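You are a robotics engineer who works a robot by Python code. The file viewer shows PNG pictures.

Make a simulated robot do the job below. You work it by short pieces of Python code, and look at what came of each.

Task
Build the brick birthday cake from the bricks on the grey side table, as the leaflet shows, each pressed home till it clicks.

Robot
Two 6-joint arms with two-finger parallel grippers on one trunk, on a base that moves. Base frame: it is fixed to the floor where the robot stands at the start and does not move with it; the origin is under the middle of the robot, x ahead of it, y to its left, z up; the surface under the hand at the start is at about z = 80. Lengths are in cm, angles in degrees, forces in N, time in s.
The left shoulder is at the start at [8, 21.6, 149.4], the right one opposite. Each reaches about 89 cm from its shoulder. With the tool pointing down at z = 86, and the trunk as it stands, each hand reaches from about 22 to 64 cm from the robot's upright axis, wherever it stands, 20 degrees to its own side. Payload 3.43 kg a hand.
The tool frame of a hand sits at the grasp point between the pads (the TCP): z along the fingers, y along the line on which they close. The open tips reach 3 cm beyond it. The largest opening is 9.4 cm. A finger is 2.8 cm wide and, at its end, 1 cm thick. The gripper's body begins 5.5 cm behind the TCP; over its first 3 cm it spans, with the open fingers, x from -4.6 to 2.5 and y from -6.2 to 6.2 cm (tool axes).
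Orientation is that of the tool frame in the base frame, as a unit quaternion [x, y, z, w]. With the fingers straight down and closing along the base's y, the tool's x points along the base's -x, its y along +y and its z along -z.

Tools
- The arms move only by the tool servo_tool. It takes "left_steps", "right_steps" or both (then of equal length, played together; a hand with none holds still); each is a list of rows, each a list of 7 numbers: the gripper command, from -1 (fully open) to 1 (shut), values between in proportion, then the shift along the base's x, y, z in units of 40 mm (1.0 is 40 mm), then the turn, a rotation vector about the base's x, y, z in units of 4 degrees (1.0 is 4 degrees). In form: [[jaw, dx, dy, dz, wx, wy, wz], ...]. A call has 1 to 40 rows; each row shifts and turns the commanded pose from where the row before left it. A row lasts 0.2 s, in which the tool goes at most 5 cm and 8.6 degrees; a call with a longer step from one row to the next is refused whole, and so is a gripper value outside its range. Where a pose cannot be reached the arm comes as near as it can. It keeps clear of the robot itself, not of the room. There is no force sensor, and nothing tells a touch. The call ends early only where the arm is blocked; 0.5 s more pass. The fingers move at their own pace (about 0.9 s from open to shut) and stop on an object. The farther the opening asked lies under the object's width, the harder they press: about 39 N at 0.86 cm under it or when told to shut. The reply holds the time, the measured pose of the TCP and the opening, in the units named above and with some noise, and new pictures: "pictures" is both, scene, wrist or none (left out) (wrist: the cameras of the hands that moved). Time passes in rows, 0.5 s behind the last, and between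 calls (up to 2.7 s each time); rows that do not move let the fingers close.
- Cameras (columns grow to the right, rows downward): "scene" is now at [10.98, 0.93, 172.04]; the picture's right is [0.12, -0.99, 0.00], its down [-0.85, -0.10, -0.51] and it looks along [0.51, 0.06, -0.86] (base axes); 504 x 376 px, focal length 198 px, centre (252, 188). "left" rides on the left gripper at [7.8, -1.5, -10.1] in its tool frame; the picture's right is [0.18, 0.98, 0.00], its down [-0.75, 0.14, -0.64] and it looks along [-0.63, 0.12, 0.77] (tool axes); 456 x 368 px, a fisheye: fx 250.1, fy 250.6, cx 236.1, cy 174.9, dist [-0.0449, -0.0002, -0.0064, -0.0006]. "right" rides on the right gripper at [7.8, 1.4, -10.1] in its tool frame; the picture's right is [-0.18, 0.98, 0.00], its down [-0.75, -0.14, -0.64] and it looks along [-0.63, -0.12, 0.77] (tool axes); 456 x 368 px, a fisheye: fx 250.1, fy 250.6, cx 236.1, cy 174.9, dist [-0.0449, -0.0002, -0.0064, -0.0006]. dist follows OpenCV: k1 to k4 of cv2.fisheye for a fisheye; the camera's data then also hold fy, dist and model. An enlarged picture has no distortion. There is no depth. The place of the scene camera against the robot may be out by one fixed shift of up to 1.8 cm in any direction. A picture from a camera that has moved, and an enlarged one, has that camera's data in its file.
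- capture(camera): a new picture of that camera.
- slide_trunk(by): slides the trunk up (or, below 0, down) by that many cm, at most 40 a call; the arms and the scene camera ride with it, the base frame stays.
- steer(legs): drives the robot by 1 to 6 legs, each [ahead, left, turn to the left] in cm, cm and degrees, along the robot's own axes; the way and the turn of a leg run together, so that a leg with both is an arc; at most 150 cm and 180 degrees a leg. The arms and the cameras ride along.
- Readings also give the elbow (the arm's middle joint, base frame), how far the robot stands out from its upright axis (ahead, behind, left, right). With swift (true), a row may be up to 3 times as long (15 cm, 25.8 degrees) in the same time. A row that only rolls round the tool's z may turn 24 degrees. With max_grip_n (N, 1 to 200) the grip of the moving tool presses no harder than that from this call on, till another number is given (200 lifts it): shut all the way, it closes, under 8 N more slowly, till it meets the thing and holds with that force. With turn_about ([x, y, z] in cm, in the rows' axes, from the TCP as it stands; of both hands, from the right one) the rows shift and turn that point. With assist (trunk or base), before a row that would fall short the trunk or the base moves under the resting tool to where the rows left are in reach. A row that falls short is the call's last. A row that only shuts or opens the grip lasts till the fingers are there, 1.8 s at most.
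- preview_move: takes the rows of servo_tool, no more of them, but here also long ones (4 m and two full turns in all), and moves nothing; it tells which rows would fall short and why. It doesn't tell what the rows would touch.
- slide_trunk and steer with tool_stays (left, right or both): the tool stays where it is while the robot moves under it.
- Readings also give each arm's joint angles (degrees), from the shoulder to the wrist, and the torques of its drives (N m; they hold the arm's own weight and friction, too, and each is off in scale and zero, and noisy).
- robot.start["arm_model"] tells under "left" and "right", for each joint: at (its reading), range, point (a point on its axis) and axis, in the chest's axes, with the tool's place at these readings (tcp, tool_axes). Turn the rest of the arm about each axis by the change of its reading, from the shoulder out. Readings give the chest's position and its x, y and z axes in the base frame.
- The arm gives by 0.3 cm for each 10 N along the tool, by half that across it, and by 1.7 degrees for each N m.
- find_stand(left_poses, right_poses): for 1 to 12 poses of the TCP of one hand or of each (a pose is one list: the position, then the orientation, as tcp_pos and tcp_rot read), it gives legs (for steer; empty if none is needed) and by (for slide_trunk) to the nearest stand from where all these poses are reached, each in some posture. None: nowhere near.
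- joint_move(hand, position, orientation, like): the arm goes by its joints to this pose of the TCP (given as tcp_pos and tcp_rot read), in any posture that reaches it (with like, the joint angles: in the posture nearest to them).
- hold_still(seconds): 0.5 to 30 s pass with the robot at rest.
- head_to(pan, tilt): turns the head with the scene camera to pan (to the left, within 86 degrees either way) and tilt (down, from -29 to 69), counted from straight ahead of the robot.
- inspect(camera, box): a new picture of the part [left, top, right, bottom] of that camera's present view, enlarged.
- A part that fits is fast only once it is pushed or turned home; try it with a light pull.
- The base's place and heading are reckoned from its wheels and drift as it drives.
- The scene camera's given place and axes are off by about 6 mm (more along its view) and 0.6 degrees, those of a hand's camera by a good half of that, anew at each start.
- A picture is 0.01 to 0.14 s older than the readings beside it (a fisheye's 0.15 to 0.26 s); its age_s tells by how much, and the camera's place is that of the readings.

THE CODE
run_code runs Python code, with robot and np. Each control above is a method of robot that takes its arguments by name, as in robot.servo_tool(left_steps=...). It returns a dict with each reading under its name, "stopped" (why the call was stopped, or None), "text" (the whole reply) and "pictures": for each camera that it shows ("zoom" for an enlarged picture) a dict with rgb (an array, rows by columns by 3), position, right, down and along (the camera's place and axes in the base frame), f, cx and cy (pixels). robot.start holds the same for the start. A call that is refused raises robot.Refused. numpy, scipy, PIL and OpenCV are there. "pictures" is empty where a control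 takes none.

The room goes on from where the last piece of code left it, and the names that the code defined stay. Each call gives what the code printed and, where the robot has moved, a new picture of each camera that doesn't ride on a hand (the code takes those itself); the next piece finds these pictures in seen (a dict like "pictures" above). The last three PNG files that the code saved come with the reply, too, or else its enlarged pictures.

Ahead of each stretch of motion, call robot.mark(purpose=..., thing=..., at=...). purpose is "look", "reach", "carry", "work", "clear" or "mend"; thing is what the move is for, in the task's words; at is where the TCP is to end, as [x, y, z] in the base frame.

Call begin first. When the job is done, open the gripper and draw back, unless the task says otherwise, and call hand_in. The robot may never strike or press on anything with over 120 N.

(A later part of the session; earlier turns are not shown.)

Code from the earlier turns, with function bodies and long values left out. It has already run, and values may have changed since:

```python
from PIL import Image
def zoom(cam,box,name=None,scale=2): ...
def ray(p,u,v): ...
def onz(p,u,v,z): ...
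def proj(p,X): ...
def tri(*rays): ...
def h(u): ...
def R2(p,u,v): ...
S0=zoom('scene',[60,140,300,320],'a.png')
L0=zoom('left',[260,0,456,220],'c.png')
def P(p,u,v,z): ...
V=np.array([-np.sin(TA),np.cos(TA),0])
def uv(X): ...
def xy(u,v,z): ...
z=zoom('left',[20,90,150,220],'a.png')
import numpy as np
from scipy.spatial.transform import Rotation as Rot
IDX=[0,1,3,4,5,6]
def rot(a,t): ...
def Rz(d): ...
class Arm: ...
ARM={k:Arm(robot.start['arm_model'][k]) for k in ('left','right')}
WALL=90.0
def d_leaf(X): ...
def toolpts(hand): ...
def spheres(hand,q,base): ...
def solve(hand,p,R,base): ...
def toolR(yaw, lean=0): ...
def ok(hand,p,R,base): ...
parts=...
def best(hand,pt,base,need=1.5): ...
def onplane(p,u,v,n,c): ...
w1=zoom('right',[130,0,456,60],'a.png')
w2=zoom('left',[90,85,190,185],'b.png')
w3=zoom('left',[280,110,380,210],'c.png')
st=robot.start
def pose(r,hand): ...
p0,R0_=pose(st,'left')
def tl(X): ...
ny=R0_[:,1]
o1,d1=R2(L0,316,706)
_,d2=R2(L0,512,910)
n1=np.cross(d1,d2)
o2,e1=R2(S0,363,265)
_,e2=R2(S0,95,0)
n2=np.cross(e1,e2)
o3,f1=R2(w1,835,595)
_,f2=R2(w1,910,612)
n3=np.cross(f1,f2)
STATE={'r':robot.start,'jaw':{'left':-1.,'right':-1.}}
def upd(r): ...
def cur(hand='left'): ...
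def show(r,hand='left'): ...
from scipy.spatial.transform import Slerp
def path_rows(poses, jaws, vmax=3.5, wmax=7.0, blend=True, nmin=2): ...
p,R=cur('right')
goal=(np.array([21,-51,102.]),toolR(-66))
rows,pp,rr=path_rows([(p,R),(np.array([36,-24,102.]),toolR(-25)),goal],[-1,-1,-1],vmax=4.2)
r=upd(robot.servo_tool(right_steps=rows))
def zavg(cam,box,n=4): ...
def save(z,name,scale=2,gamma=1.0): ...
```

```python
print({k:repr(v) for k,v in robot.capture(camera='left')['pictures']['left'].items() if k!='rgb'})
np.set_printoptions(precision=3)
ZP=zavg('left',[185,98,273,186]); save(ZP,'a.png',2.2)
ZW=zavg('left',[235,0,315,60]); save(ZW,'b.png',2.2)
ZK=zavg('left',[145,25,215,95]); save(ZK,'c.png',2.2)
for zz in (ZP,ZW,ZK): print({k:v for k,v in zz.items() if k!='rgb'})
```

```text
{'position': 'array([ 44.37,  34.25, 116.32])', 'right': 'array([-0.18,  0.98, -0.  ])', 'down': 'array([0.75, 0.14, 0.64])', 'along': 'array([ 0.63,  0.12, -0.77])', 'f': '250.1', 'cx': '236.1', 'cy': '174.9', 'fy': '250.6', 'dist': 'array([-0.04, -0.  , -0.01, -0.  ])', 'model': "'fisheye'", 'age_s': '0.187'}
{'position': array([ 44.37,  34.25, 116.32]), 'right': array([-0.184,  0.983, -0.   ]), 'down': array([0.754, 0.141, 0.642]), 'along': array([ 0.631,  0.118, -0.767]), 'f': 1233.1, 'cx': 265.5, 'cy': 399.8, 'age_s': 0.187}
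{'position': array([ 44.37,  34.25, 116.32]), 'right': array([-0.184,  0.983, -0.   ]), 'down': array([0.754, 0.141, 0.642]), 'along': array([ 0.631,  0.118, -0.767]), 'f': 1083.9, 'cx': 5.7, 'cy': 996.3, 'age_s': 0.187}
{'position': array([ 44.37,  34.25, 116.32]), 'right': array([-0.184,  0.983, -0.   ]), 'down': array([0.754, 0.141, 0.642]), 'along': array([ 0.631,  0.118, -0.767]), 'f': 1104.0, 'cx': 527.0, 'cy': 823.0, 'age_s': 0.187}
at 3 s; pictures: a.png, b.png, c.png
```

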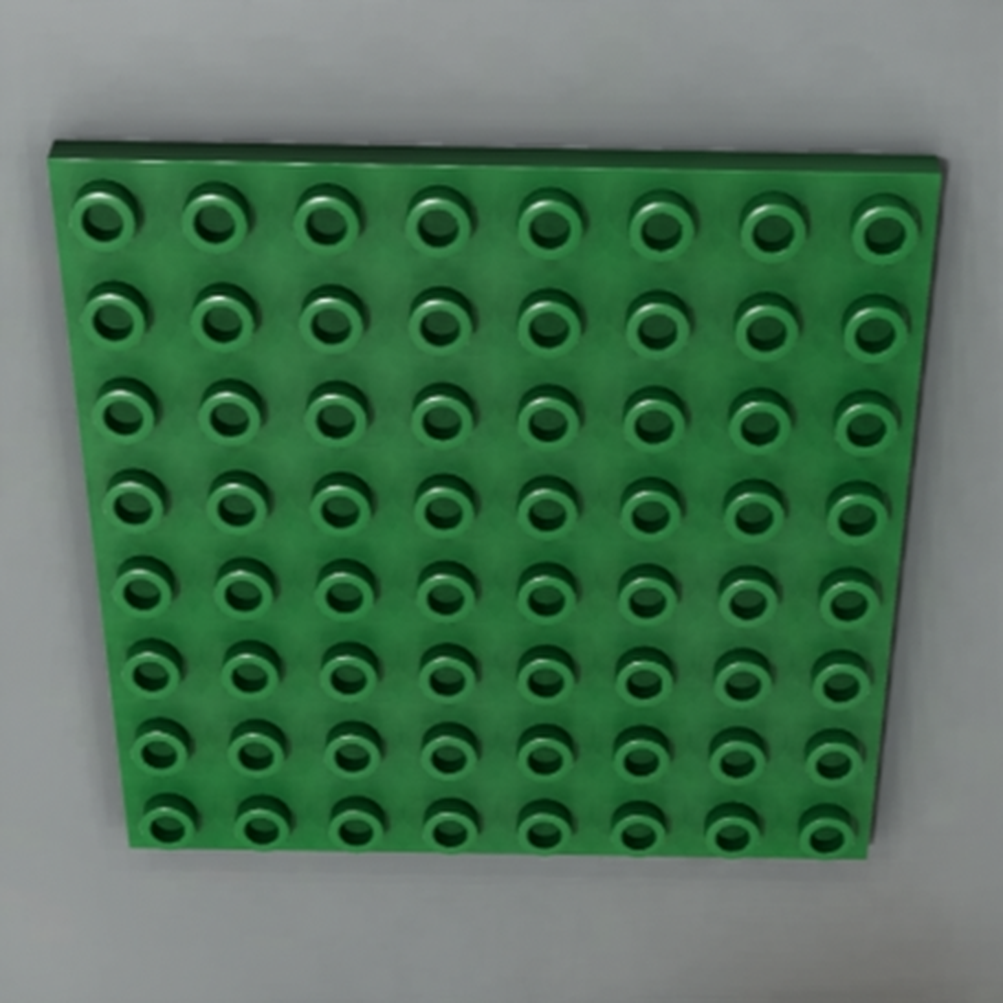

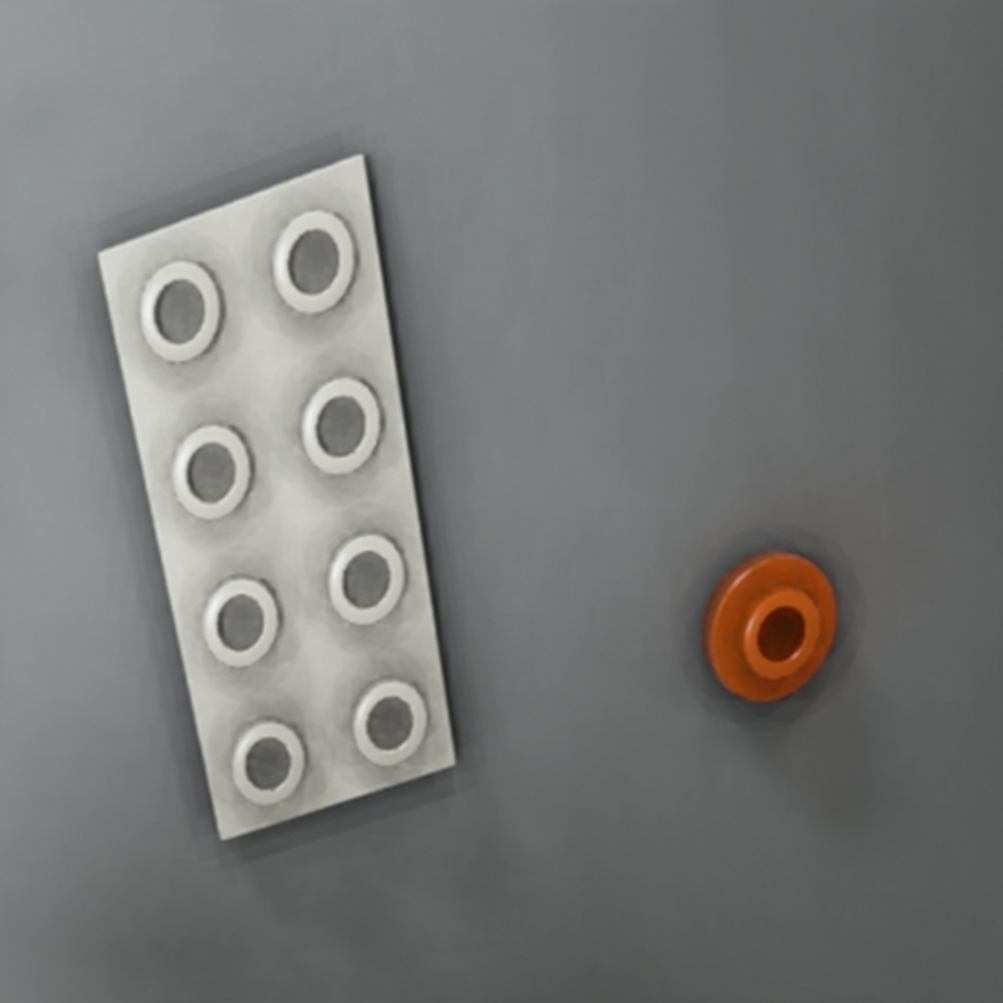

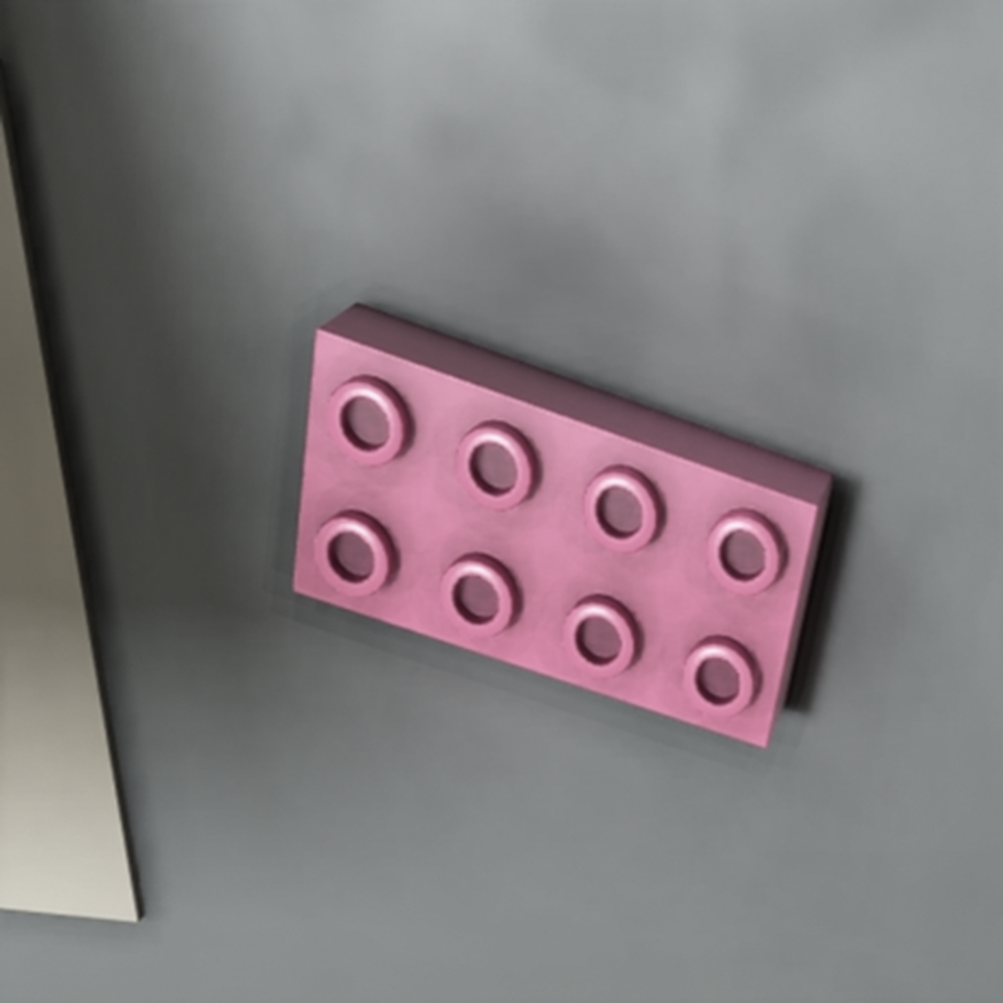

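```python
src3='''
import numpy as np, cv2
from scipy.ndimage import map_coordinates, gaussian_filter
from scipy.optimize import least_squares
DIM=dict(p=1.6,ro=0.47,ri=0.29,sh=0.36,gap=0.015,H=1.92,h=0.64,rr=0.785)
HE={'left':np.zeros(6),'right':np.zeros(6),'scene':np.zeros(6)}
def camT(p):
    T=np.eye(4); M=np.stack([p['right'],p['down'],p['along']],1); u_,_,vt=np.linalg.svd(M); T[:3,:3]=u_@vt; T[:3,3]=p['position']; return T
def dT(x):
    T=np.eye(4); T[:3,:3]=Rot.from_rotvec(x[3:6]).as_matrix(); T[:3,3]=x[:3]; return T
def mkT(p,R):
    T=np.eye(4); T[:3,:3]=R; T[:3,3]=p; return T
def app(T,X): return X@T[:3,:3].T+T[:3,3]
inv=np.linalg.inv
def fixcam(p,cam,he=None):
    q=dict(p); q.setdefault('T0',camT(p)); T=q['T0']@dT(HE[cam] if he is None else he)
    q['position']=T[:3,3]; q['right'],q['down'],q['along']=T[:3,0],T[:3,1],T[:3,2]; q['cam']=cam; return q
# part frame: origin at the middle of the top face, x along the length
def model(nx,ny,H,cam,D=None,studs=None,box=True,sides=True,step=0.2,nc=20,outer=True):
    D=D or DIM; X=[];Tn=[];kind=[]
    def seg(a,b,k):
        a=np.array(a,float);b=np.array(b,float);L=np.linalg.norm(b-a); n=max(2,int(L/step)); t=((np.arange(n)+.5)/n)[:,None]
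        X.append(a+t*(b-a));Tn.append(np.tile((b-a)/L,(n,1)));kind.append(np.full(n,k))
    def circ(c,r,k,n,sel=None):
        a=np.arange(n)*2*np.pi/n; e=np.c_[np.cos(a),np.sin(a),0*a]; m=np.ones(n,bool) if sel is None else (e@(cam-np.array(c))*sel>0.25*np.linalg.norm((cam-np.array(c))[:2]))
        X.append((np.array(c)+r*e)[m]);Tn.append(np.c_[-np.sin(a),np.cos(a),0*a][m]);kind.append(np.full(m.sum(),k))
    a=nx*D['p']/2-D['gap'];b=ny*D['p']/2-D['gap']
    if nx==1 and box:
        circ([0,0,0],D['rr'],0,48)
        if sides:
            d=cam[:2]/np.linalg.norm(cam[:2]); al=np.arccos(min(1,D['rr']/np.linalg.norm(cam[:2])))
            for s in(1,-1):
                e=np.r_[Rz(np.degrees(s*al))[:2,:2]@d,0]*D['rr']; seg(e+[0,0,-.05],e+[0,0,-H*0.72],1)
    elif box:
        C=np.array([[a,b,0],[-a,b,0],[-a,-b,0],[a,-b,0]]); vis=[cam[1]>b,cam[0]<-a,cam[1]<-b,cam[0]>a]
        for i in range(4):
            seg(C[i],C[(i+1)%4],0)
            if sides and (vis[i] or vis[i-1]): seg(C[i]+[0,0,-.05],C[i]+[0,0,-H+.05],1)
            if sides and vis[i]: seg(C[i]+[0,0,-H],C[(i+1)%4]+[0,0,-H],2)
    if studs is None: studs=[(i,j) for i in range(nx) for j in range(ny)]
    cs=np.array([[(i-(nx-1)/2)*D['p'],(j-(ny-1)/2)*D['p'],D['sh']] for i,j in studs]).reshape(-1,3)
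    for c in cs:
        circ(c,D['ri'],3,nc)
        if outer: circ(c,D['ro'],4,nc)
    X=np.vstack(X);Tn=np.vstack(Tn);kind=np.concatenate(kind)
    keep=np.ones(len(X),bool)
    for c in cs:
        for zz in(0.1,D['sh']*.6,D['sh']):
            Y=X+(cam-X)*((zz-X[:,2])/(cam[2]-X[:,2]))[:,None]
            keep&=~((kind==0)&(np.linalg.norm(Y[:,:2]-c[:2],axis=1)<D['ro']+.06))
    return X[keep],Tn[keep],kind[keep]
def hitbox(o,X,T,lo,hi):
    Ti=inv(T); o=app(Ti,o[None])[0]; d=app(Ti,X)-o; d=np.where(np.abs(d)<1e-9,1e-9,d)
    t1=(np.array(lo)-o)/d;t2=(np.array(hi)-o)/d; tn=np.minimum(t1,t2).max(1);tf=np.maximum(t1,t2).min(1)
    return (tn<tf)&(tn<0.995)&(tf>0)
def handocc(Tt,gap,m=0.12):
    g=gap/2; L=[]
    for s in(1,-1):
        for (y0,y1,z0,z1) in((g-m,g+1.15+m,.9,3+m),(g-.2-m,g+1.75+m,-6,1.0+m)):
            L.append((Tt,[-1.45-m,min(s*y0,s*y1),z0],[1.45+m,max(s*y0,s*y1),z1]))
    L.append((Tt,[-4.8,-7.5,-9],[2.7,7.5,-5.3])); return L
def prep(p,sig=1.0):
    if 'f32' not in p: p['f32']=np.stack([gaussian_filter((p['rgb'][...,c]/255.)**0.7,sig) for c in range(3)],0).astype(np.float32)
    return p['f32']
def search(p,W,Tw,rng_cm):
    uvp=proj(p,W); t=proj(p,W+0.01*Tw)-uvp; t/=np.linalg.norm(t,axis=1)[:,None]+1e-12; n=np.c_[-t[:,1],t[:,0]]
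    sc=p['f']/np.mean((W-p['position'])@p['along']); k=max(2.5,rng_cm*sc); s=np.arange(-k-.5,k+.51,.5)
    im=prep(p); Hh,Ww=im.shape[1:]
    pr=0
    for off in(-1.5,0,1.5):
        q=uvp[:,None]+s[None,:,None]*n[:,None]+off*t[:,None]
        pr=pr+np.stack([map_coordinates(im[c],[q[...,1],q[...,0]],order=1,mode='nearest') for c in range(3)],0)/3
    g=np.linalg.norm(pr[:,:,2:]-pr[:,:,:-2],axis=0); ss=s[1:-1]
    i=np.argmax(g*np.exp(-.5*(ss/k)**2),1); ar=np.arange(len(W))
    for _ in range(3):
        i=np.clip(i,1,len(ss)-2); i=i+np.where(g[ar,i+1]>g[ar,i],1,np.where(g[ar,i-1]>g[ar,i],-1,0))
    good=(i>0)&(i<len(ss)-1); i=np.clip(i,1,len(ss)-2)
    a,b,c=g[ar,i-1],g[ar,i],g[ar,i+1]; d=ss[i]+np.clip(.25*(a-c)/(a-2*b+c-1e-9),-.5,.5)
    good&=(uvp[:,0]>3)&(uvp[:,0]<Ww-4)&(uvp[:,1]>3)&(uvp[:,1]<Hh-4)&(b>0.004)
    return uvp+d[:,None]*n,n,np.where(good,np.sqrt(np.minimum(b/0.025,1)),0),sc
def fit(pics,T,mfun,occ=(),dof=6,rngs=(.25,.15,.1,.06,.05),prior=None,wk=(1.5,1.5,.7,1,.6),zfix=False):
    T=T.copy()
    for rg in rngs:
        obs=[]
        for p in pics:
            X,Tn,kd=mfun(app(inv(T),p['position'][None])[0]); W=app(T,X); vis=np.ones(len(X),bool)
            for o in list(occ)+p.get('occ',[]): vis&=~hitbox(p['position'],W,*o)
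            if vis.sum()<3: continue
            X,Tn,kd,W=X[vis],Tn[vis],kd[vis],W[vis]
            m,n,w,sc=search(p,W,Tn@T[:3,:3].T,rg); obs.append((p,X,m,n,w*np.array(wk)[kd],sc,kd))
        def TT(x):
            if dof==6: return T@dT(x)
            y=np.zeros(6)
            if dof==5: y[:5]=x
            elif dof==4: y[:3]=x[:3]; y[5]=x[3]
            elif dof==3: y[:3]=x
            elif dof==2: y[:2]=x
            elif dof==-3: y[:2]=x[:2]; y[5]=x[2]
            return T@dT(y)
        def res(x):
            T2=TT(x); r=[w*((proj(p,app(T2,X))-m)*n).sum(1)/sc for p,X,m,n,w,sc,kd in obs]
            if prior is not None: r.append(prior(T2))
            return np.concatenate(r)
        s=least_squares(res,np.zeros(abs(dof)),loss='cauchy',f_scale=max(.012,rg/5),x_scale=.01); T=TT(s.x)
    e=np.concatenate([(((proj(p,app(T,X))-m)*n).sum(1)/sc)[w>0] for p,X,m,n,w,sc,kd in obs])
    return T,dict(med=float(np.median(np.abs(e))),n=len(e),inl=float(np.mean(np.abs(e)<.025)),obs=obs)
def overlay(p,items,scale=2,gamma=0.8):
    im=cv2.resize((255*(p['rgb']/255.)**gamma).astype(np.uint8),None,fx=scale,fy=scale,interpolation=cv2.INTER_CUBIC)
    for W,col in items:
        for a in proj(p,W):
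            if np.all(np.abs(a)<5000): cv2.circle(im,(int(((a[0]+.5)*scale-.5)*8),int(((a[1]+.5)*scale-.5)*8)),9,col,-1,cv2.LINE_AA,3)
    return im
def fitpts(T,info,p): return np.vstack([app(T,o[1]) for o in info['obs'] if o[0] is p] or [np.zeros((0,3))])
def pnp(p,X,px):
    K=np.array([[p['f'],0,p['cx']],[0,p['f'],p['cy']],[0,0,1.]])
    _,rv,tv=cv2.solvePnP(np.array(X,float),np.array(px,float),K,None,flags=cv2.SOLVEPNP_SQPNP)
    return camT(p)@dT(np.r_[tv.ravel(),rv.ravel()])
def desc(T): 
    R=T[:3,:3]; return 'pos %s yaw %.2f up %s'%(np.round(T[:3,3],3),np.degrees(np.arctan2(R[1,0],R[0,0])),np.round(np.degrees(R[:2,2]),2))
'''
open('fitlib.py','w').write(src3); exec(src3)
s_=lambda L,k=2.2:(np.array(L,float)+.5)/k-.5
ZP,ZW,ZK=[fixcam(a,'left') for a in (ZP,ZW,ZK)]
Tp=pnp(ZP,[[-6.4,-6.4,0],[-6.4,6.4,0],[6.4,6.4,0],[6.4,-6.4,0]],s_([[49,157],[939,173],[867,858],[130,847]]))
Tw_=pnp(ZW,[[-3.2,-1.6,0],[-3.2,1.6,0],[3.2,1.6,0],[3.2,-1.6,0]],s_([[98,254],[363,155],[455,765],[222,839]]))
Tk=pnp(ZK,[[-3.2,1.6,0],[3.2,1.6,0],[3.2,-1.6,0],[-3.2,-1.6,0]],s_([[816,505],[317,330],[293,590],[767,747]])[[0,1,2,3]][[3,2,1,0]])
out=[]
for p,T,nm,mf in [(ZP,Tp,'a',lambda c:model(8,8,.64,c)),(ZW,Tw_,'b',lambda c:model(4,2,.64,c)),(ZK,Tk,'c',lambda c:model(4,2,1.92,c))]:
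    print(desc(T)); T,info=fit([p],T,mf); print(desc(T),info['med'],info['inl']); out.append((p,T,info))
    Image.fromarray(overlay(p,[(fitpts(T,info,p),(255,0,0))],2.2)).save(nm+'.png')
```

```text
pos [67.757 37.187 79.821] yaw 9.68 up [ 0.18 -0.26]
pos [67.605 37.158 80.137] yaw 9.64 up [ 0.32 -0.19] 0.007966386055438313 0.8516298239040839
pos [46.831 38.204 79.767] yaw 26.83 up [-0.8  -2.22]
pos [46.806 38.151 80.252] yaw 26.95 up [ 0.25 -0.36] 0.008312940717675962 0.9633620689655172
pos [53.51  27.787 81.018] yaw -97.64 up [2.07 0.38]
pos [53.414 27.848 81.393] yaw -97.61 up [ 1.1 -0.2] 0.010001572707565921 0.7819706498951782
at 3 s; pictures: a.png, b.png, c.png
```

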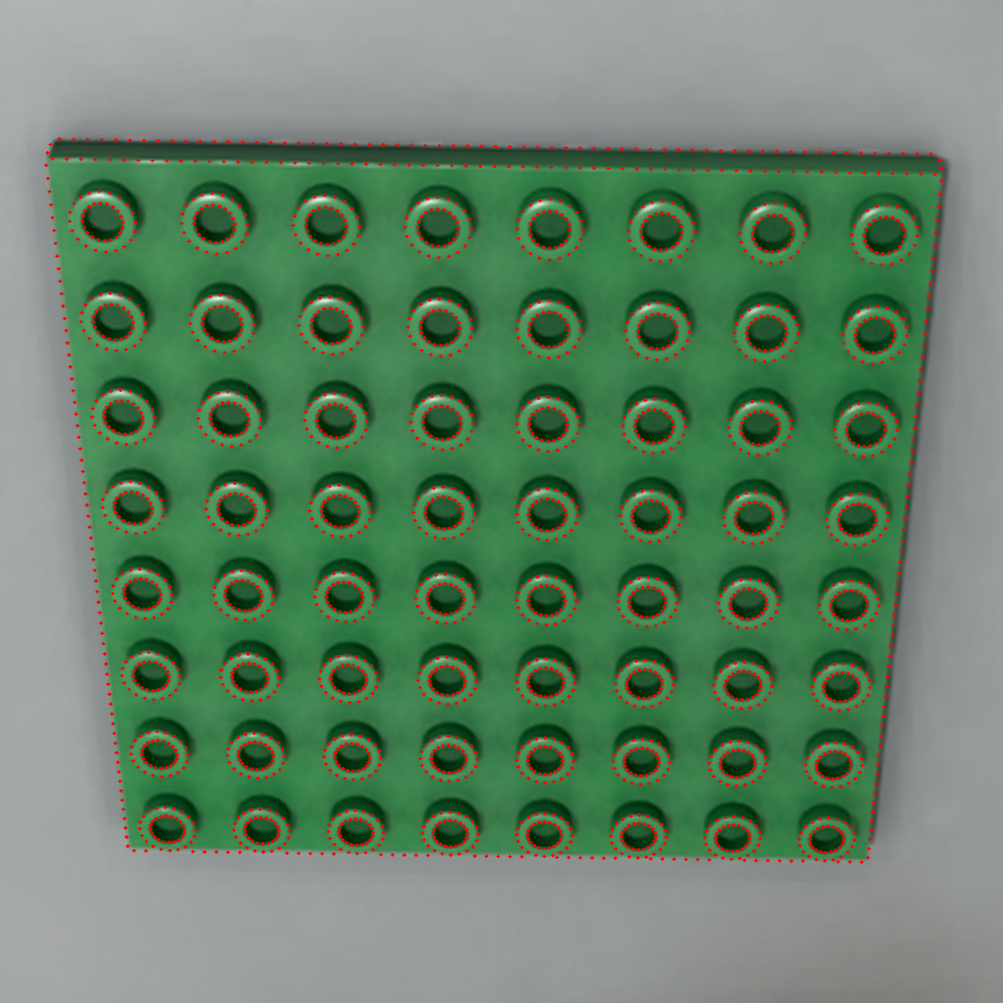

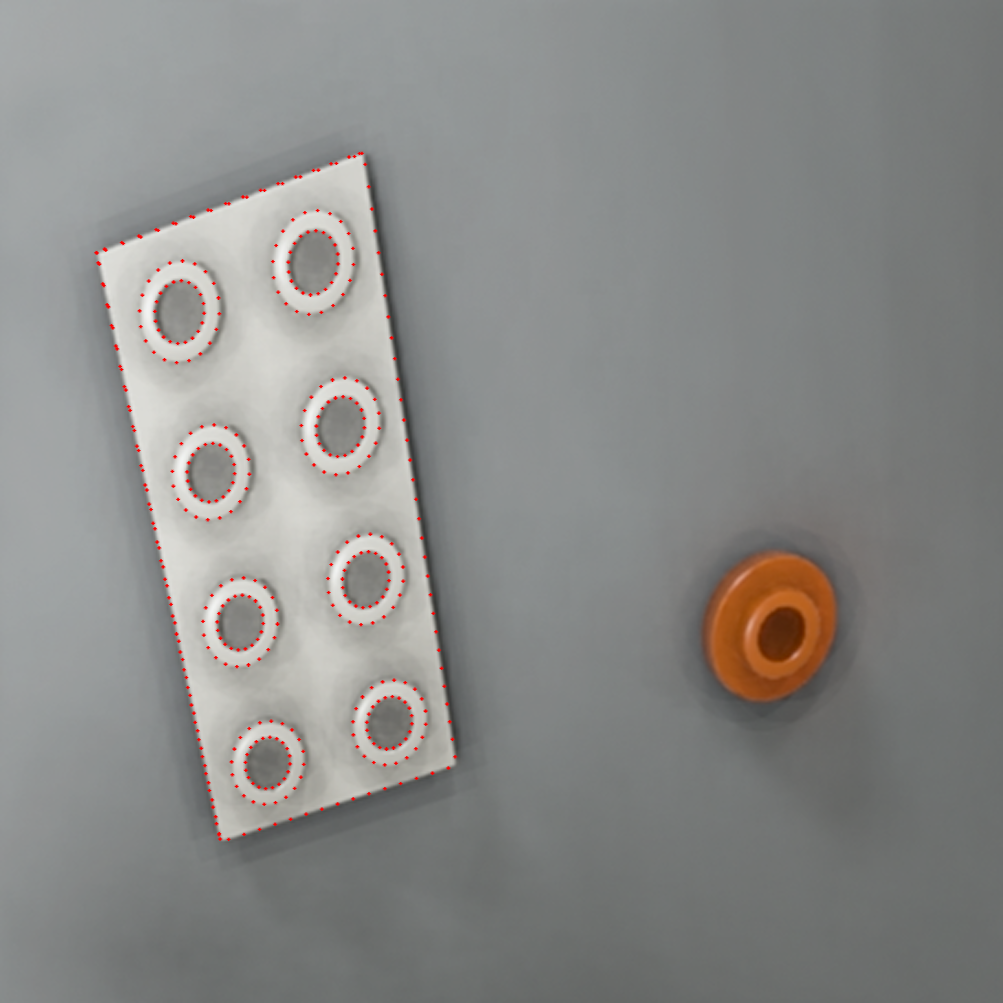

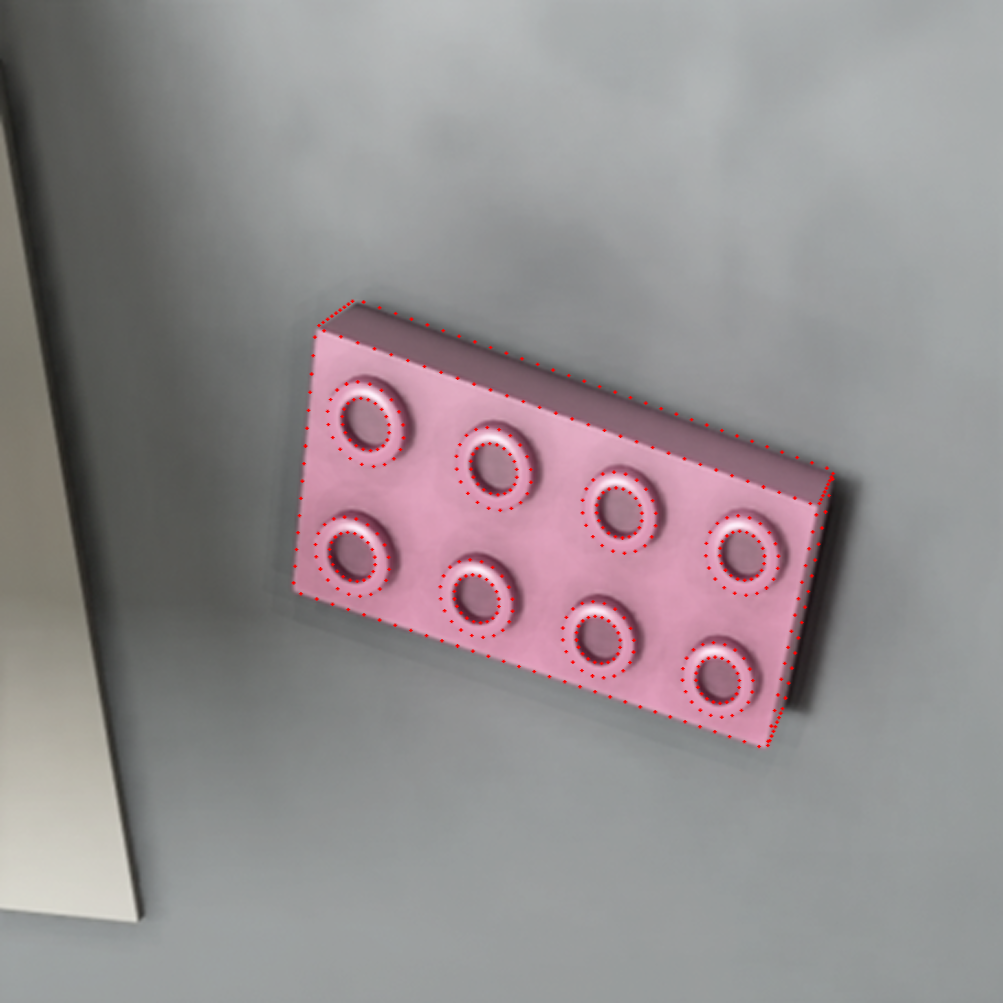

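```python
specs=[(8,8,'h'),(4,2,'h'),(4,2,'H')]
def cost(D):
    c=0;zs=[]
    for (p,T,_),(nx,ny,k) in zip(out,specs):
        T2,info=fit([p],T,lambda c_:model(nx,ny,D[k],c_,D),rngs=(.08,.05))
        e=np.concatenate([(((proj(p,app(T2,X))-m)*n).sum(1)/sc)[w>0] for p,X,m,n,w,sc,kd in info['obs']])
        c+=np.mean(np.log1p((e/.012)**2)); zs.append(T2[2,3])
    return c,zs
D=dict(DIM)
for k,vals in [('gap',[.01,.02,.03,.04,.05,.06]),('ri',[.27,.28,.29,.30,.31]),('ro',[.44,.45,.46,.47,.48]),('sh',[.3,.33,.36,.39,.42]),('gap',[.01,.02,.03,.04,.05,.06]),('h',[.58,.61,.64,.67]),('H',[1.8,1.86,1.92,1.98])]:
    cs=[cost({**D,k:v}) for v in vals]; print(k,[(v,round(c[0],3)) for v,c in zip(vals,cs)]); i=int(np.argmin([c[0] for c in cs])); D[k]=vals[i]; print('  ',np.array(cs[i][1]))
print(D)
```

```text
gap [(0.01, np.float64(2.231)), (0.02, np.float64(2.037)), (0.03, np.float64(2.083)), (0.04, np.float64(2.32)), (0.05, np.float64(2.588)), (0.06, np.float64(2.845))]
   [80.136 80.324 81.461]
ri [(0.27, np.float64(3.43)), (0.28, np.float64(2.659)), (0.29, np.float64(2.037)), (0.3, np.float64(2.077)), (0.31, np.float64(2.759))]
   [80.136 80.324 81.461]
ro [(0.44, np.float64(1.713)), (0.45, np.float64(1.36)), (0.46, np.float64(1.454)), (0.47, np.float64(2.037)), (0.48, np.float64(2.711))]
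   [80.137 80.341 81.459]
sh [(0.3, np.float64(1.783)), (0.33, np.float64(1.532)), (0.36, np.float64(1.36)), (0.39, np.float64(1.251)), (0.42, np.float64(1.267))]
   [80.102 80.321 81.437]
gap [(0.01, np.float64(1.568)), (0.02, np.float64(1.251)), (0.03, np.float64(1.266)), (0.04, np.float64(1.509)), (0.05, np.float64(1.829)), (0.06, np.float64(2.145))]
   [80.102 80.321 81.437]
h [(0.58, np.float64(1.216)), (0.61, np.float64(1.22)), (0.64, np.float64(1.251)), (0.67, np.float64(1.277))]
   [80.108 80.323 81.437]
H [(1.8, np.float64(1.297)), (1.86, np.float64(1.255)), (1.92, np.float64(1.216)), (1.98, np.float64(1.212))]
   [80.108 80.323 81.414]
{'p': 1.6, 'ro': 0.45, 'ri': 0.29, 'sh': 0.39, 'gap': 0.02, 'H': 1.98, 'h': 0.58, 'rr': 0.785}
at 3 s; pictures: none, as the robot has not moved
```

```python
DIM.update(gap=.025,ro=.455,ri=.295,sh=.40)
ZT=79.5
def d_poly(X,T,v0,v1):
    q=X[:,[0,2]]; dm=np.full(len(X),1e9); ins=np.ones(len(X),bool); n=len(T)
    for i in range(n):
        a=T[i];b=T[(i+1)%n];e=b-a;t=np.clip((q-a)@e/(e@e),0,1); dm=np.minimum(dm,np.linalg.norm(q-a-t[:,None]*e,axis=1))
        ins&=(e[0]*(q-a)[:,1]-e[1]*(q-a)[:,0])<0
    dv=np.maximum(v0-X[:,1],X[:,1]-v1); d2=np.where(ins,-dm,dm)
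    return np.where((d2<0)&(dv<0),np.maximum(d2,dv),np.hypot(np.maximum(d2,0),np.maximum(dv,0)))
LF=dict(slab=np.array([[42.3,79.6],[58.1,106.5],[58.6,106.2],[42.9,79.4]]),sup=np.array([[43,79.6],[55.2,100.8],[60.8,79.6]]),v0=-26.8,v1=16.4)
def d_leaf(X): return np.minimum(d_poly(X,LF['slab'],LF['v0'],LF['v1']),d_poly(X,LF['sup'],LF['v0']+8,LF['v1']-8))
def bestc(pt,base,leans=(0,),hand='left',yaws=None):
    u,v,a=pt; b=(-99,0,0)
    for L in leans:
        for y in (yaws if yaws is not None else [a,a+180] if a is not None else range(0,360,30)):
            R=toolR(y,L); c=ok(hand,np.array([u,v,80.1])-3*R[:,2],R,base)
            if c>b[0]+0.3: b=(round(float(c),1),L,y)
    return b
parts['B1']=(79.8,2.3,45); parts['B4?']=(72,-22,45)
for k in ('B1','B2','WB','OL','rH','bH','OH','fH','PL','B4?','PB','PA','WR','B3'):
    res=[]
    for bu in (22,26,30,34,38):
        for bv in (-6,0,6):
            for hd in (15,0,-15,-30,-45,-60):
                b=[bu,bv,hd,150]; c=bestc(parts[k],b); 
                if c[0]>0: res.append((c[0],b[:3],c[2], round(float(ok('left',[70.6,31,84],toolR(4),b)),1)))
    res.sort(key=lambda x:-x[0]); print(k,res[:5]); print('    with plate',[r for r in res if r[3]>2][:4])
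```

```text
B1 [(2.1, [22, 6, -15], 45, 8.0), (2.1, [26, 0, 0], 45, 6.8), (2.1, [30, -6, 15], 45, 5.3), (2.1, [30, 6, 0], 45, 8.9), (2.1, [34, 0, 15], 45, 7.1)]
    with plate [(2.1, [22, 6, -15], 45, 8.0), (2.1, [26, 0, 0], 45, 6.8), (2.1, [30, -6, 15], 45, 5.3), (2.1, [30, 6, 0], 45, 8.9)]
B2 [(1.9, [22, -6, -30], -3, 0.5), (1.9, [22, -6, -45], -3, -1.8), (1.9, [22, 0, -45], -3, -0.1), (1.9, [22, 6, -60], -3, -0.6), (1.9, [26, -6, -30], -3, -0.7)]
    with plate [(1.9, [34, 0, -15], -3, 2.9), (1.9, [34, 6, -30], -3, 2.8)]
WB [(2.2, [22, 6, -15], 15, 8.0), (2.2, [26, 0, 0], 15, 6.8), (2.2, [26, 6, 0], 15, 9.1), (2.2, [30, -6, 15], 15, 5.3), (2.2, [30, 6, 0], 15, 8.9)]
    with plate [(2.2, [22, 6, -15], 15, 8.0), (2.2, [26, 0, 0], 15, 6.8), (2.2, [26, 6, 0], 15, 9.1), (2.2, [30, -6, 15], 15, 5.3)]
OL [(0.4, [22, 0, -30], 96, 2.9), (0.4, [22, 0, -45], 96, -0.1), (0.4, [22, 6, -15], 96, 8.0), (0.4, [22, 6, -30], 96, 5.6), (0.4, [22, 6, -45], 96, 2.5)]
    with plate [(0.4, [22, 0, -30], 96, 2.9), (0.4, [22, 6, -15], 96, 8.0), (0.4, [22, 6, -30], 96, 5.6), (0.4, [22, 6, -45], 96, 2.5)]
rH [(0.6, [22, 6, 0], 0, 9.2)]
    with plate [(0.6, [22, 6, 0], 0, 9.2)]
bH [(4.9, [30, 0, 0], 0, 6.3), (4.2, [26, -6, 0], 0, 4.5), (4.2, [38, 6, 0], 0, 8.5), (3.8, [38, 0, 15], 0, 6.6), (3.3, [30, 6, -15], 0, 7.2)]
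    with plate [(4.9, [30, 0, 0], 0, 6.3), (4.2, [26, -6, 0], 0, 4.5), (4.2, [38, 6, 0], 0, 8.5), (3.8, [38, 0, 15], 0, 6.6)]
OH [(2.9, [38, 6, 15], 90, 9.4), (1.1, [34, 6, 0], 90, 8.7), (0.7, [26, 0, 0], 90, 6.8), (0.4, [34, 0, 15], 90, 7.1), (0.3, [26, 6, -15], 90, 7.6)]
    with plate [(2.9, [38, 6, 15], 90, 9.4), (1.1, [34, 6, 0], 90, 8.7), (0.7, [26, 0, 0], 90, 6.8), (0.4, [34, 0, 15], 90, 7.1)]
fH [(2.9, [38, 6, 0], 0, 8.5), (2.7, [38, 6, 15], 0, 9.4), (2.5, [34, 6, 0], 0, 8.7), (2.4, [34, 6, 15], 0, 9.5), (2.3, [22, 6, 15], 0, 9.9)]
    with plate [(2.9, [38, 6, 0], 0, 8.5), (2.7, [38, 6, 15], 0, 9.4), (2.5, [34, 6, 0], 0, 8.7), (2.4, [34, 6, 15], 0, 9.5)]
PL [(2.3, [38, 6, 15], 260, 9.4), (2.3, [38, 6, 0], 260, 8.5), (2.3, [38, 6, -15], 260, 5.9), (2.2, [22, -6, 15], 260, 6.9), (2.2, [22, -6, 0], 260, 5.2)]
    with plate [(2.3, [38, 6, 15], 260, 9.4), (2.3, [38, 6, 0], 260, 8.5), (2.3, [38, 6, -15], 260, 5.9), (2.2, [22, -6, 15], 260, 6.9)]
B4? [(3.6, [30, 6, -30], 45, 4.0), (3.5, [30, 0, -15], 45, 4.0), (3.1, [38, 6, -30], 45, 1.2), (2.8, [34, 6, -30], 45, 2.8), (2.4, [38, 6, -45], 45, -1.8)]
    with plate [(3.6, [30, 6, -30], 45, 4.0), (3.5, [30, 0, -15], 45, 4.0), (2.8, [34, 6, -30], 45, 2.8), (2.1, [34, 0, -15], 45, 2.9)]
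PB [(5.7, [26, 6, -60], 60, -2.0), (5.7, [38, 6, -60], 60, -99.0), (5.1, [38, 0, -45], 60, -99.0), (4.7, [34, 6, -60], 60, -99.0), (4.6, [30, -6, -30], 60, -2.1)]
    with plate []
PA [(0.1, [22, -6, -60], 22, -99.0), (0.1, [26, -6, -60], 22, -99.0), (0.1, [30, -6, -45], 22, -2.8), (0.1, [30, -6, -60], 22, -99.0), (0.1, [30, 0, -60], 22, -99.0)]
    with plate []
WR []
    with plate []
B3 [(4.0, [22, -6, -30], 58, 0.5), (4.0, [22, -6, -45], 58, -1.8), (4.0, [22, -6, -60], 58, -99.0), (4.0, [22, 0, -45], 58, -0.1), (4.0, [22, 0, -60], 58, -99.0)]
    with plate [(4.0, [26, -6, -15], 58, 2.2)]
at 3 s; pictures: none, as the robot has not moved
```

```python
W2T=mkT([0,0,0],Rz(-5.2))
def toT(T): return W2T@T
def curT(hand='left'): return mkT(*cur(hand))
def baseT(r=None):
    r=r or STATE['r']; c=app(W2T,np.array([r['chest position']]))[0]; a=W2T[:3,:3]@np.array(r['chest axes'][0]); return [c[0],c[1],np.degrees(np.arctan2(a[1],a[0])),c[2]]
def qnow(hand): return np.array(STATE['r'][hand+'_joint angles'])[IDX]
def check(pp,rr,hand='left',base=None):
    base=base or baseT(); o=[]
    for a,b in zip(pp,rr):
        T=toT(mkT(a,b.as_matrix())); q,jm,c=solve(hand,T[:3,3],T[:3,:3],base); o.append((jm,c))
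    return np.array(o)
CMD={'left':mkT(*pose(robot.start,'left'))}
LOG=[]
def go(Ts,jaw,vmax=3.8,wmax=7.5,minc=0.8,dry=False,nmin=2,hand='left',**kw):
    # Ts: world poses of the TCP; jaw: one value or one per waypoint
    jaws=[STATE['jaw'][hand]]+(list(jaw) if np.ndim(jaw) else [jaw]*len(Ts))
    if not np.ndim(jaw) and abs(jaw-jaws[0])>1e-6 and kw.pop('now',False): jaws[0]=jaw
    rows,pp,rr=path_rows([(T[:3,3],T[:3,:3]) for T in [CMD[hand]]+list(Ts)],jaws,vmax,wmax,nmin=nmin)
    c=check(pp,rr,hand)
    if dry or c[:,0].min()<0.3 or c[:,1].min()<minc:
        print('rows',len(rows),'jointmargin',c[:,0].round(0),'clear',c[:,1].round(1))
        if dry: return rows
        raise RuntimeError('path not safe')
    r=upd(robot.servo_tool(**{hand+'_steps':rows},**kw)); CMD[hand]=Ts[-1].copy(); STATE['jaw'][hand]=jaws[-1]
    rep(r,hand,'rows %d minclear %.1f'%(len(rows),c[:,1].min())); return r
def rep(r,hand='left',s=''):
    T=curT(hand); e=T[:3,3]-CMD[hand][:3,3]; er=np.degrees(Rot.from_matrix(T[:3,:3]@CMD[hand][:3,:3].T).as_rotvec())
    LOG.append((r['time'],CMD[hand].copy(),T,r[hand+'_joint torques'],r[hand+'_joint angles']))
    print(s,'t',r['time'],'STOP '+str(r['stopped']) if r['stopped'] else '','tcp',T[:3,3],'err',e.round(2),er.round(2),'gap',r[hand+'_finger_gap'],'q',qnow(hand),'chest z',r['chest position'][2])
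    if r['stopped']: print(r['text'])
def legclear(b0,leg,qs):
    out=[]
    for t in np.linspace(0,1,13):
        th=np.radians(leg[2])*t
        for arc in (0,1):
            if arc and abs(leg[2])>1e-3:
                w=np.radians(leg[2]); d=np.array([[np.sin(th),np.cos(th)-1],[1-np.cos(th),np.sin(th)]])@np.array(leg[:2])/w
            else: d=np.array(leg[:2])*t
            d=Rz(b0[2])[:2,:2]@d; b=[b0[0]+d[0],b0[1]+d[1],b0[2]+leg[2]*t,b0[3]]
            c=[]
            for hand,q in qs.items():
                S=spheres(hand,q,b); c.append(min((d_leaf(S[:,:3])-S[:,3]).min(),(WALL-S[:,0]-S[:,3]).min()))
            out.append(c+[min(np.hypot(b[0]-42,b[1]-41),np.hypot(b[0]-42,b[1]+41.5))-36])
    return np.array(out).min(0),b
G=mkT([44,34,96.5],toolR(40))
qg=ARM['left'].ik(G[:3,3]-[0,0,149.4],G[:3,:3]); print(qg,legclear(baseT(),[28.8,3.5,5.2],{'left':qg,'right':qnow('right')}))
CAL=[dict(stand=0,pics=[ZP],obj='plate'),dict(stand=0,pics=[ZW],obj='WL'),dict(stand=0,pics=[ZK],obj='PL')]
OBJ0={'plate':out[0][1],'WL':out[1][1],'PL':out[2][1]}
robot.mark(purpose='reach',thing='brown brick',at=list(G[:3,3]))
r=go([G],-1,pictures='wrist'); save(r['pictures']['left'],'a.png')
```

```text
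[  19.054    4.175   98.652   -0.    -102.849   20.944] (array([ 7.243, 13.582,  5.006]), [np.float64(28.86577582618383), np.float64(2.1538876731538976), np.float64(-8.881784197001252e-16), np.float64(149.38)])
rows 7 jointmargin [ 0.  1.  3.  5.  7.  9. 11. 12.] clear [9.4 9.1 8.7 8.7 9.  9.1 9.1 9. ]
Traceback (most recent call last):
  File "code20", line 51, in <module>
    r=go([G],-1,pictures='wrist'); save(r['pictures']['left'],'a.png')
  File "code20", line 24, in go
    raise RuntimeError('path not safe')
RuntimeError: path not safe
at 3 s; pictures: none, as the robot has not moved
```

```python
_check=check
def check(pp,rr,hand='left',base=None): return _check(pp[1:],rr[1:],hand,base)
r=go([G],-1,pictures='wrist'); save(r['pictures']['left'],'a.png')
def zoomat(W,cam='left',margin=0.4,n=1,full=None):
    # enlarged picture that covers the world points W
    f=fixcam(full or robot.capture(camera=cam)['pictures'][cam],cam); a=proj(f,W); m=margin*f['f']/np.linalg.norm(W.mean(0)-f['position'])
    lo=a.min(0)-m;hi=a.max(0)+m; Hh,Ww=f['rgb'].shape[:2]
    box=[int(max(0,lo[0])),int(max(0,lo[1])),int(min(Ww,hi[0]+1)),int(min(Hh,hi[1]+1))]
    return fixcam(zavg(cam,box,n),cam)
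def corners(T,nx,ny,H): return app(T,np.array([[sx*nx*.8,sy*ny*.8,z] for sx in(1,-1) for sy in(1,-1) for z in(.4,-H)]))
SPEC={'plate':(8,8,.64),'WL':(4,2,.64),'PL':(4,2,1.92)}
for k,nm in (('plate','b'),('PL','c')):
    p=zoomat(corners(OBJ0[k],*SPEC[k]),margin=1); p['occ']=handocc(curT(),9.4)
    T,info=fit([p],OBJ0[k],lambda c:model(*SPEC[k],c),rngs=(.6,.4,.25,.15,.1,.06,.05)); print(k,desc(T),info['med'],info['inl'])
    Image.fromarray(overlay(p,[(fitpts(T,info,p),(255,0,0))],2)).save(nm+'.png'); CAL.append(dict(stand=0,pics=[p],obj=k,T=T))
```

```text
rows 7 minclear 8.7 t 5.2  tcp [43.9  33.9  96.56] err [-0.1  -0.1   0.06] [0.11 0.04 0.24] gap 9.41 q [  19.     4.1   98.8    0.  -103.    21.2] chest z 149.38
plate pos [67.683 36.85  79.95 ] yaw 9.38 up [0.02 0.24] 0.01043595520890061 0.6622950819672131
PL pos [53.455 27.583 81.374] yaw -97.72 up [0.55 0.3 ] 0.003983802051063577 0.9682080924855492
at 5 s; pictures: scene, a.png, b.png, c.png
```

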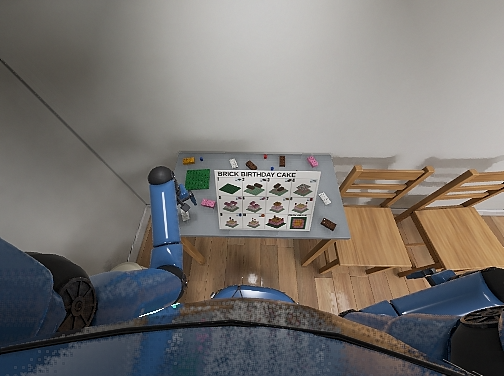

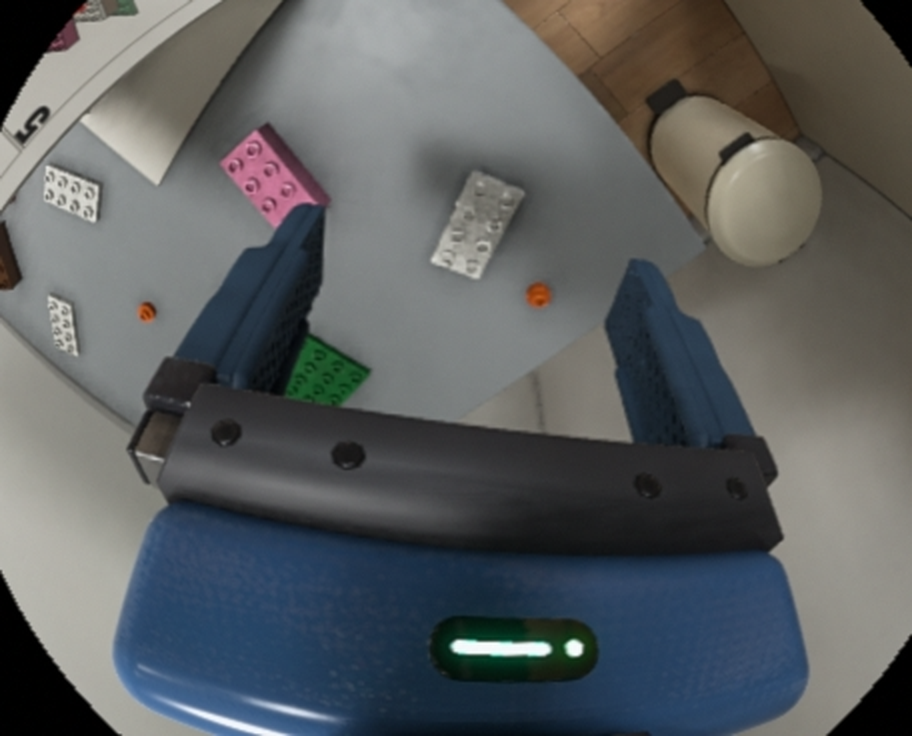

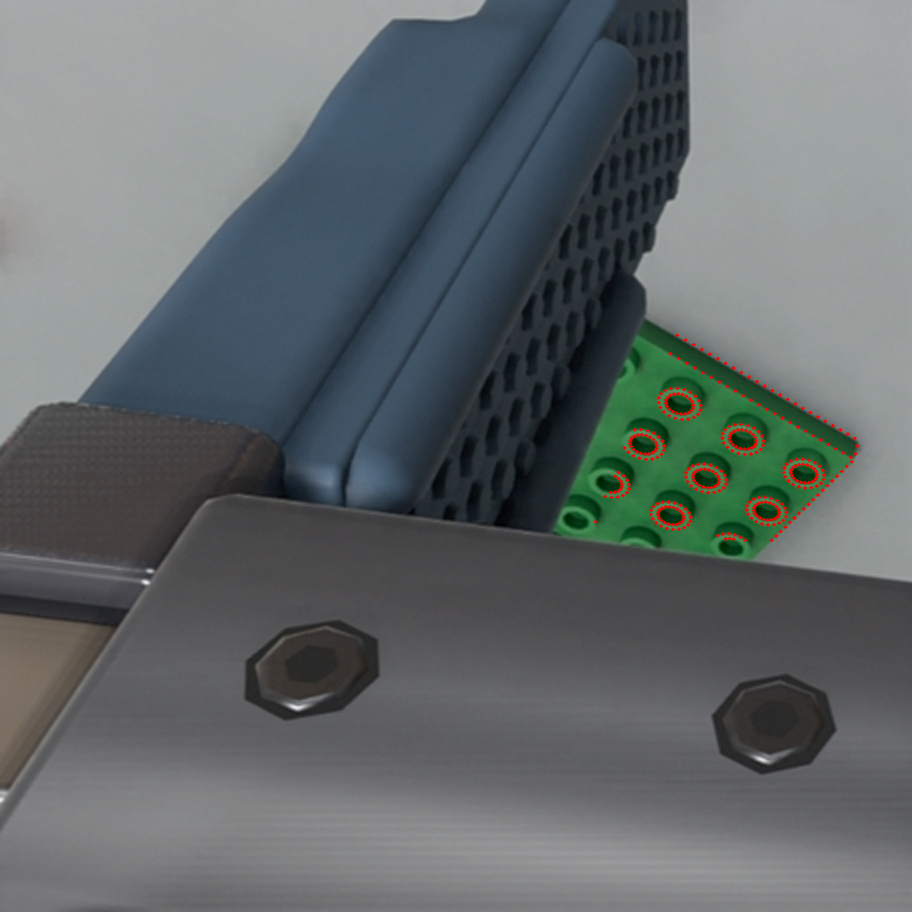

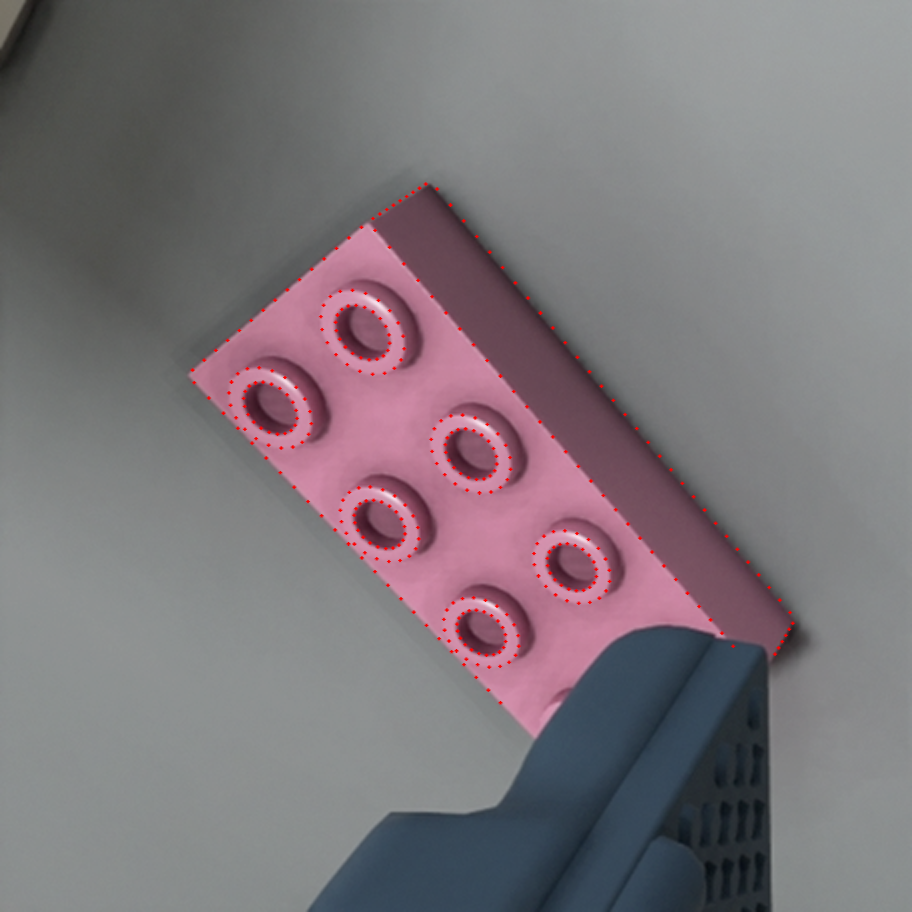

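```python
k='WL'; p=zoomat(corners(OBJ0[k],*SPEC[k]),margin=1,n=2); p['occ']=handocc(curT(),9.4)
T,info=fit([p],OBJ0[k],lambda c:model(*SPEC[k],c),rngs=(.6,.4,.25,.15,.1,.06,.05)); print(k,desc(T),info['med'],info['inl']); CAL.append(dict(stand=0,pics=[p],obj=k,T=T))
Image.fromarray(overlay(p,[(fitpts(T,info,p),(255,0,0))],2)).save('a.png')
FING=[(fixcam(zavg('left',b,2),'left'),curT()) for b in ([115,90,185,170],[285,120,360,200])]
save(FING[0][0],'b.png',2,0.6); save(FING[1][0],'c.png',2,0.6)
robot.mark(purpose='reach',thing='brown brick',at=[70,41,96.5])
r=upd(robot.steer(legs=[[29,1.5,5.2]])); print(r['text']); print(baseT())
```

```text
WL pos [46.871 37.834 80.147] yaw 26.97 up [0.71 0.09] 0.007194688792544257 0.9641255605381166
time: 8.3
left_tcp_pos: [69.76, 40.56, 96.56]
left_tcp_rot: [-0.384, 0.923, -0.001, 0.0]
left_finger_gap: 9.41
left_joint angles: [19.0, 4.1, 0.0, 98.8, 0.0, -103.1, 21.1]
left_joint torques: [0.56, 9.02, 0.21, 7.08, 0.0, 0.1, -0.06]
left_elbow: [40.74, 27.48, 113.43]
right_tcp_pos: [54.17, -46.33, 102.1]
right_tcp_rot: [0.507, 0.862, 0.001, 0.0]
right_finger_gap: 9.4
right_joint angles: [66.5, -2.9, 0.0, 116.9, 0.2, -114.2, -0.4]
right_joint torques: [0.38, 7.08, -0.15, 6.63, 0.06, -0.03, 0.08]
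right_elbow: [39.86, -19.33, 112.76]
trunk travel left (down, up): [-82.6, 1.4]
robot x, y, heading: [28.85, 2.69, 4.6]
stands out: [49.0, 37.8, 39.7, 56.4]
chest position: [28.85, 2.79, 149.46]
chest axes: [[0.9961, 0.0877, 0.0011], [-0.0877, 0.9961, -0.0003], [-0.0011, 0.0002, 1.0]]
head pan, tilt: [6.6, 59.0]
[np.float64(28.98412979882255), np.float64(0.1637675334325998), np.float64(-0.16846065384318112), np.float64(149.46)]
at 8 s; pictures: scene, a.png, b.png, c.png
```

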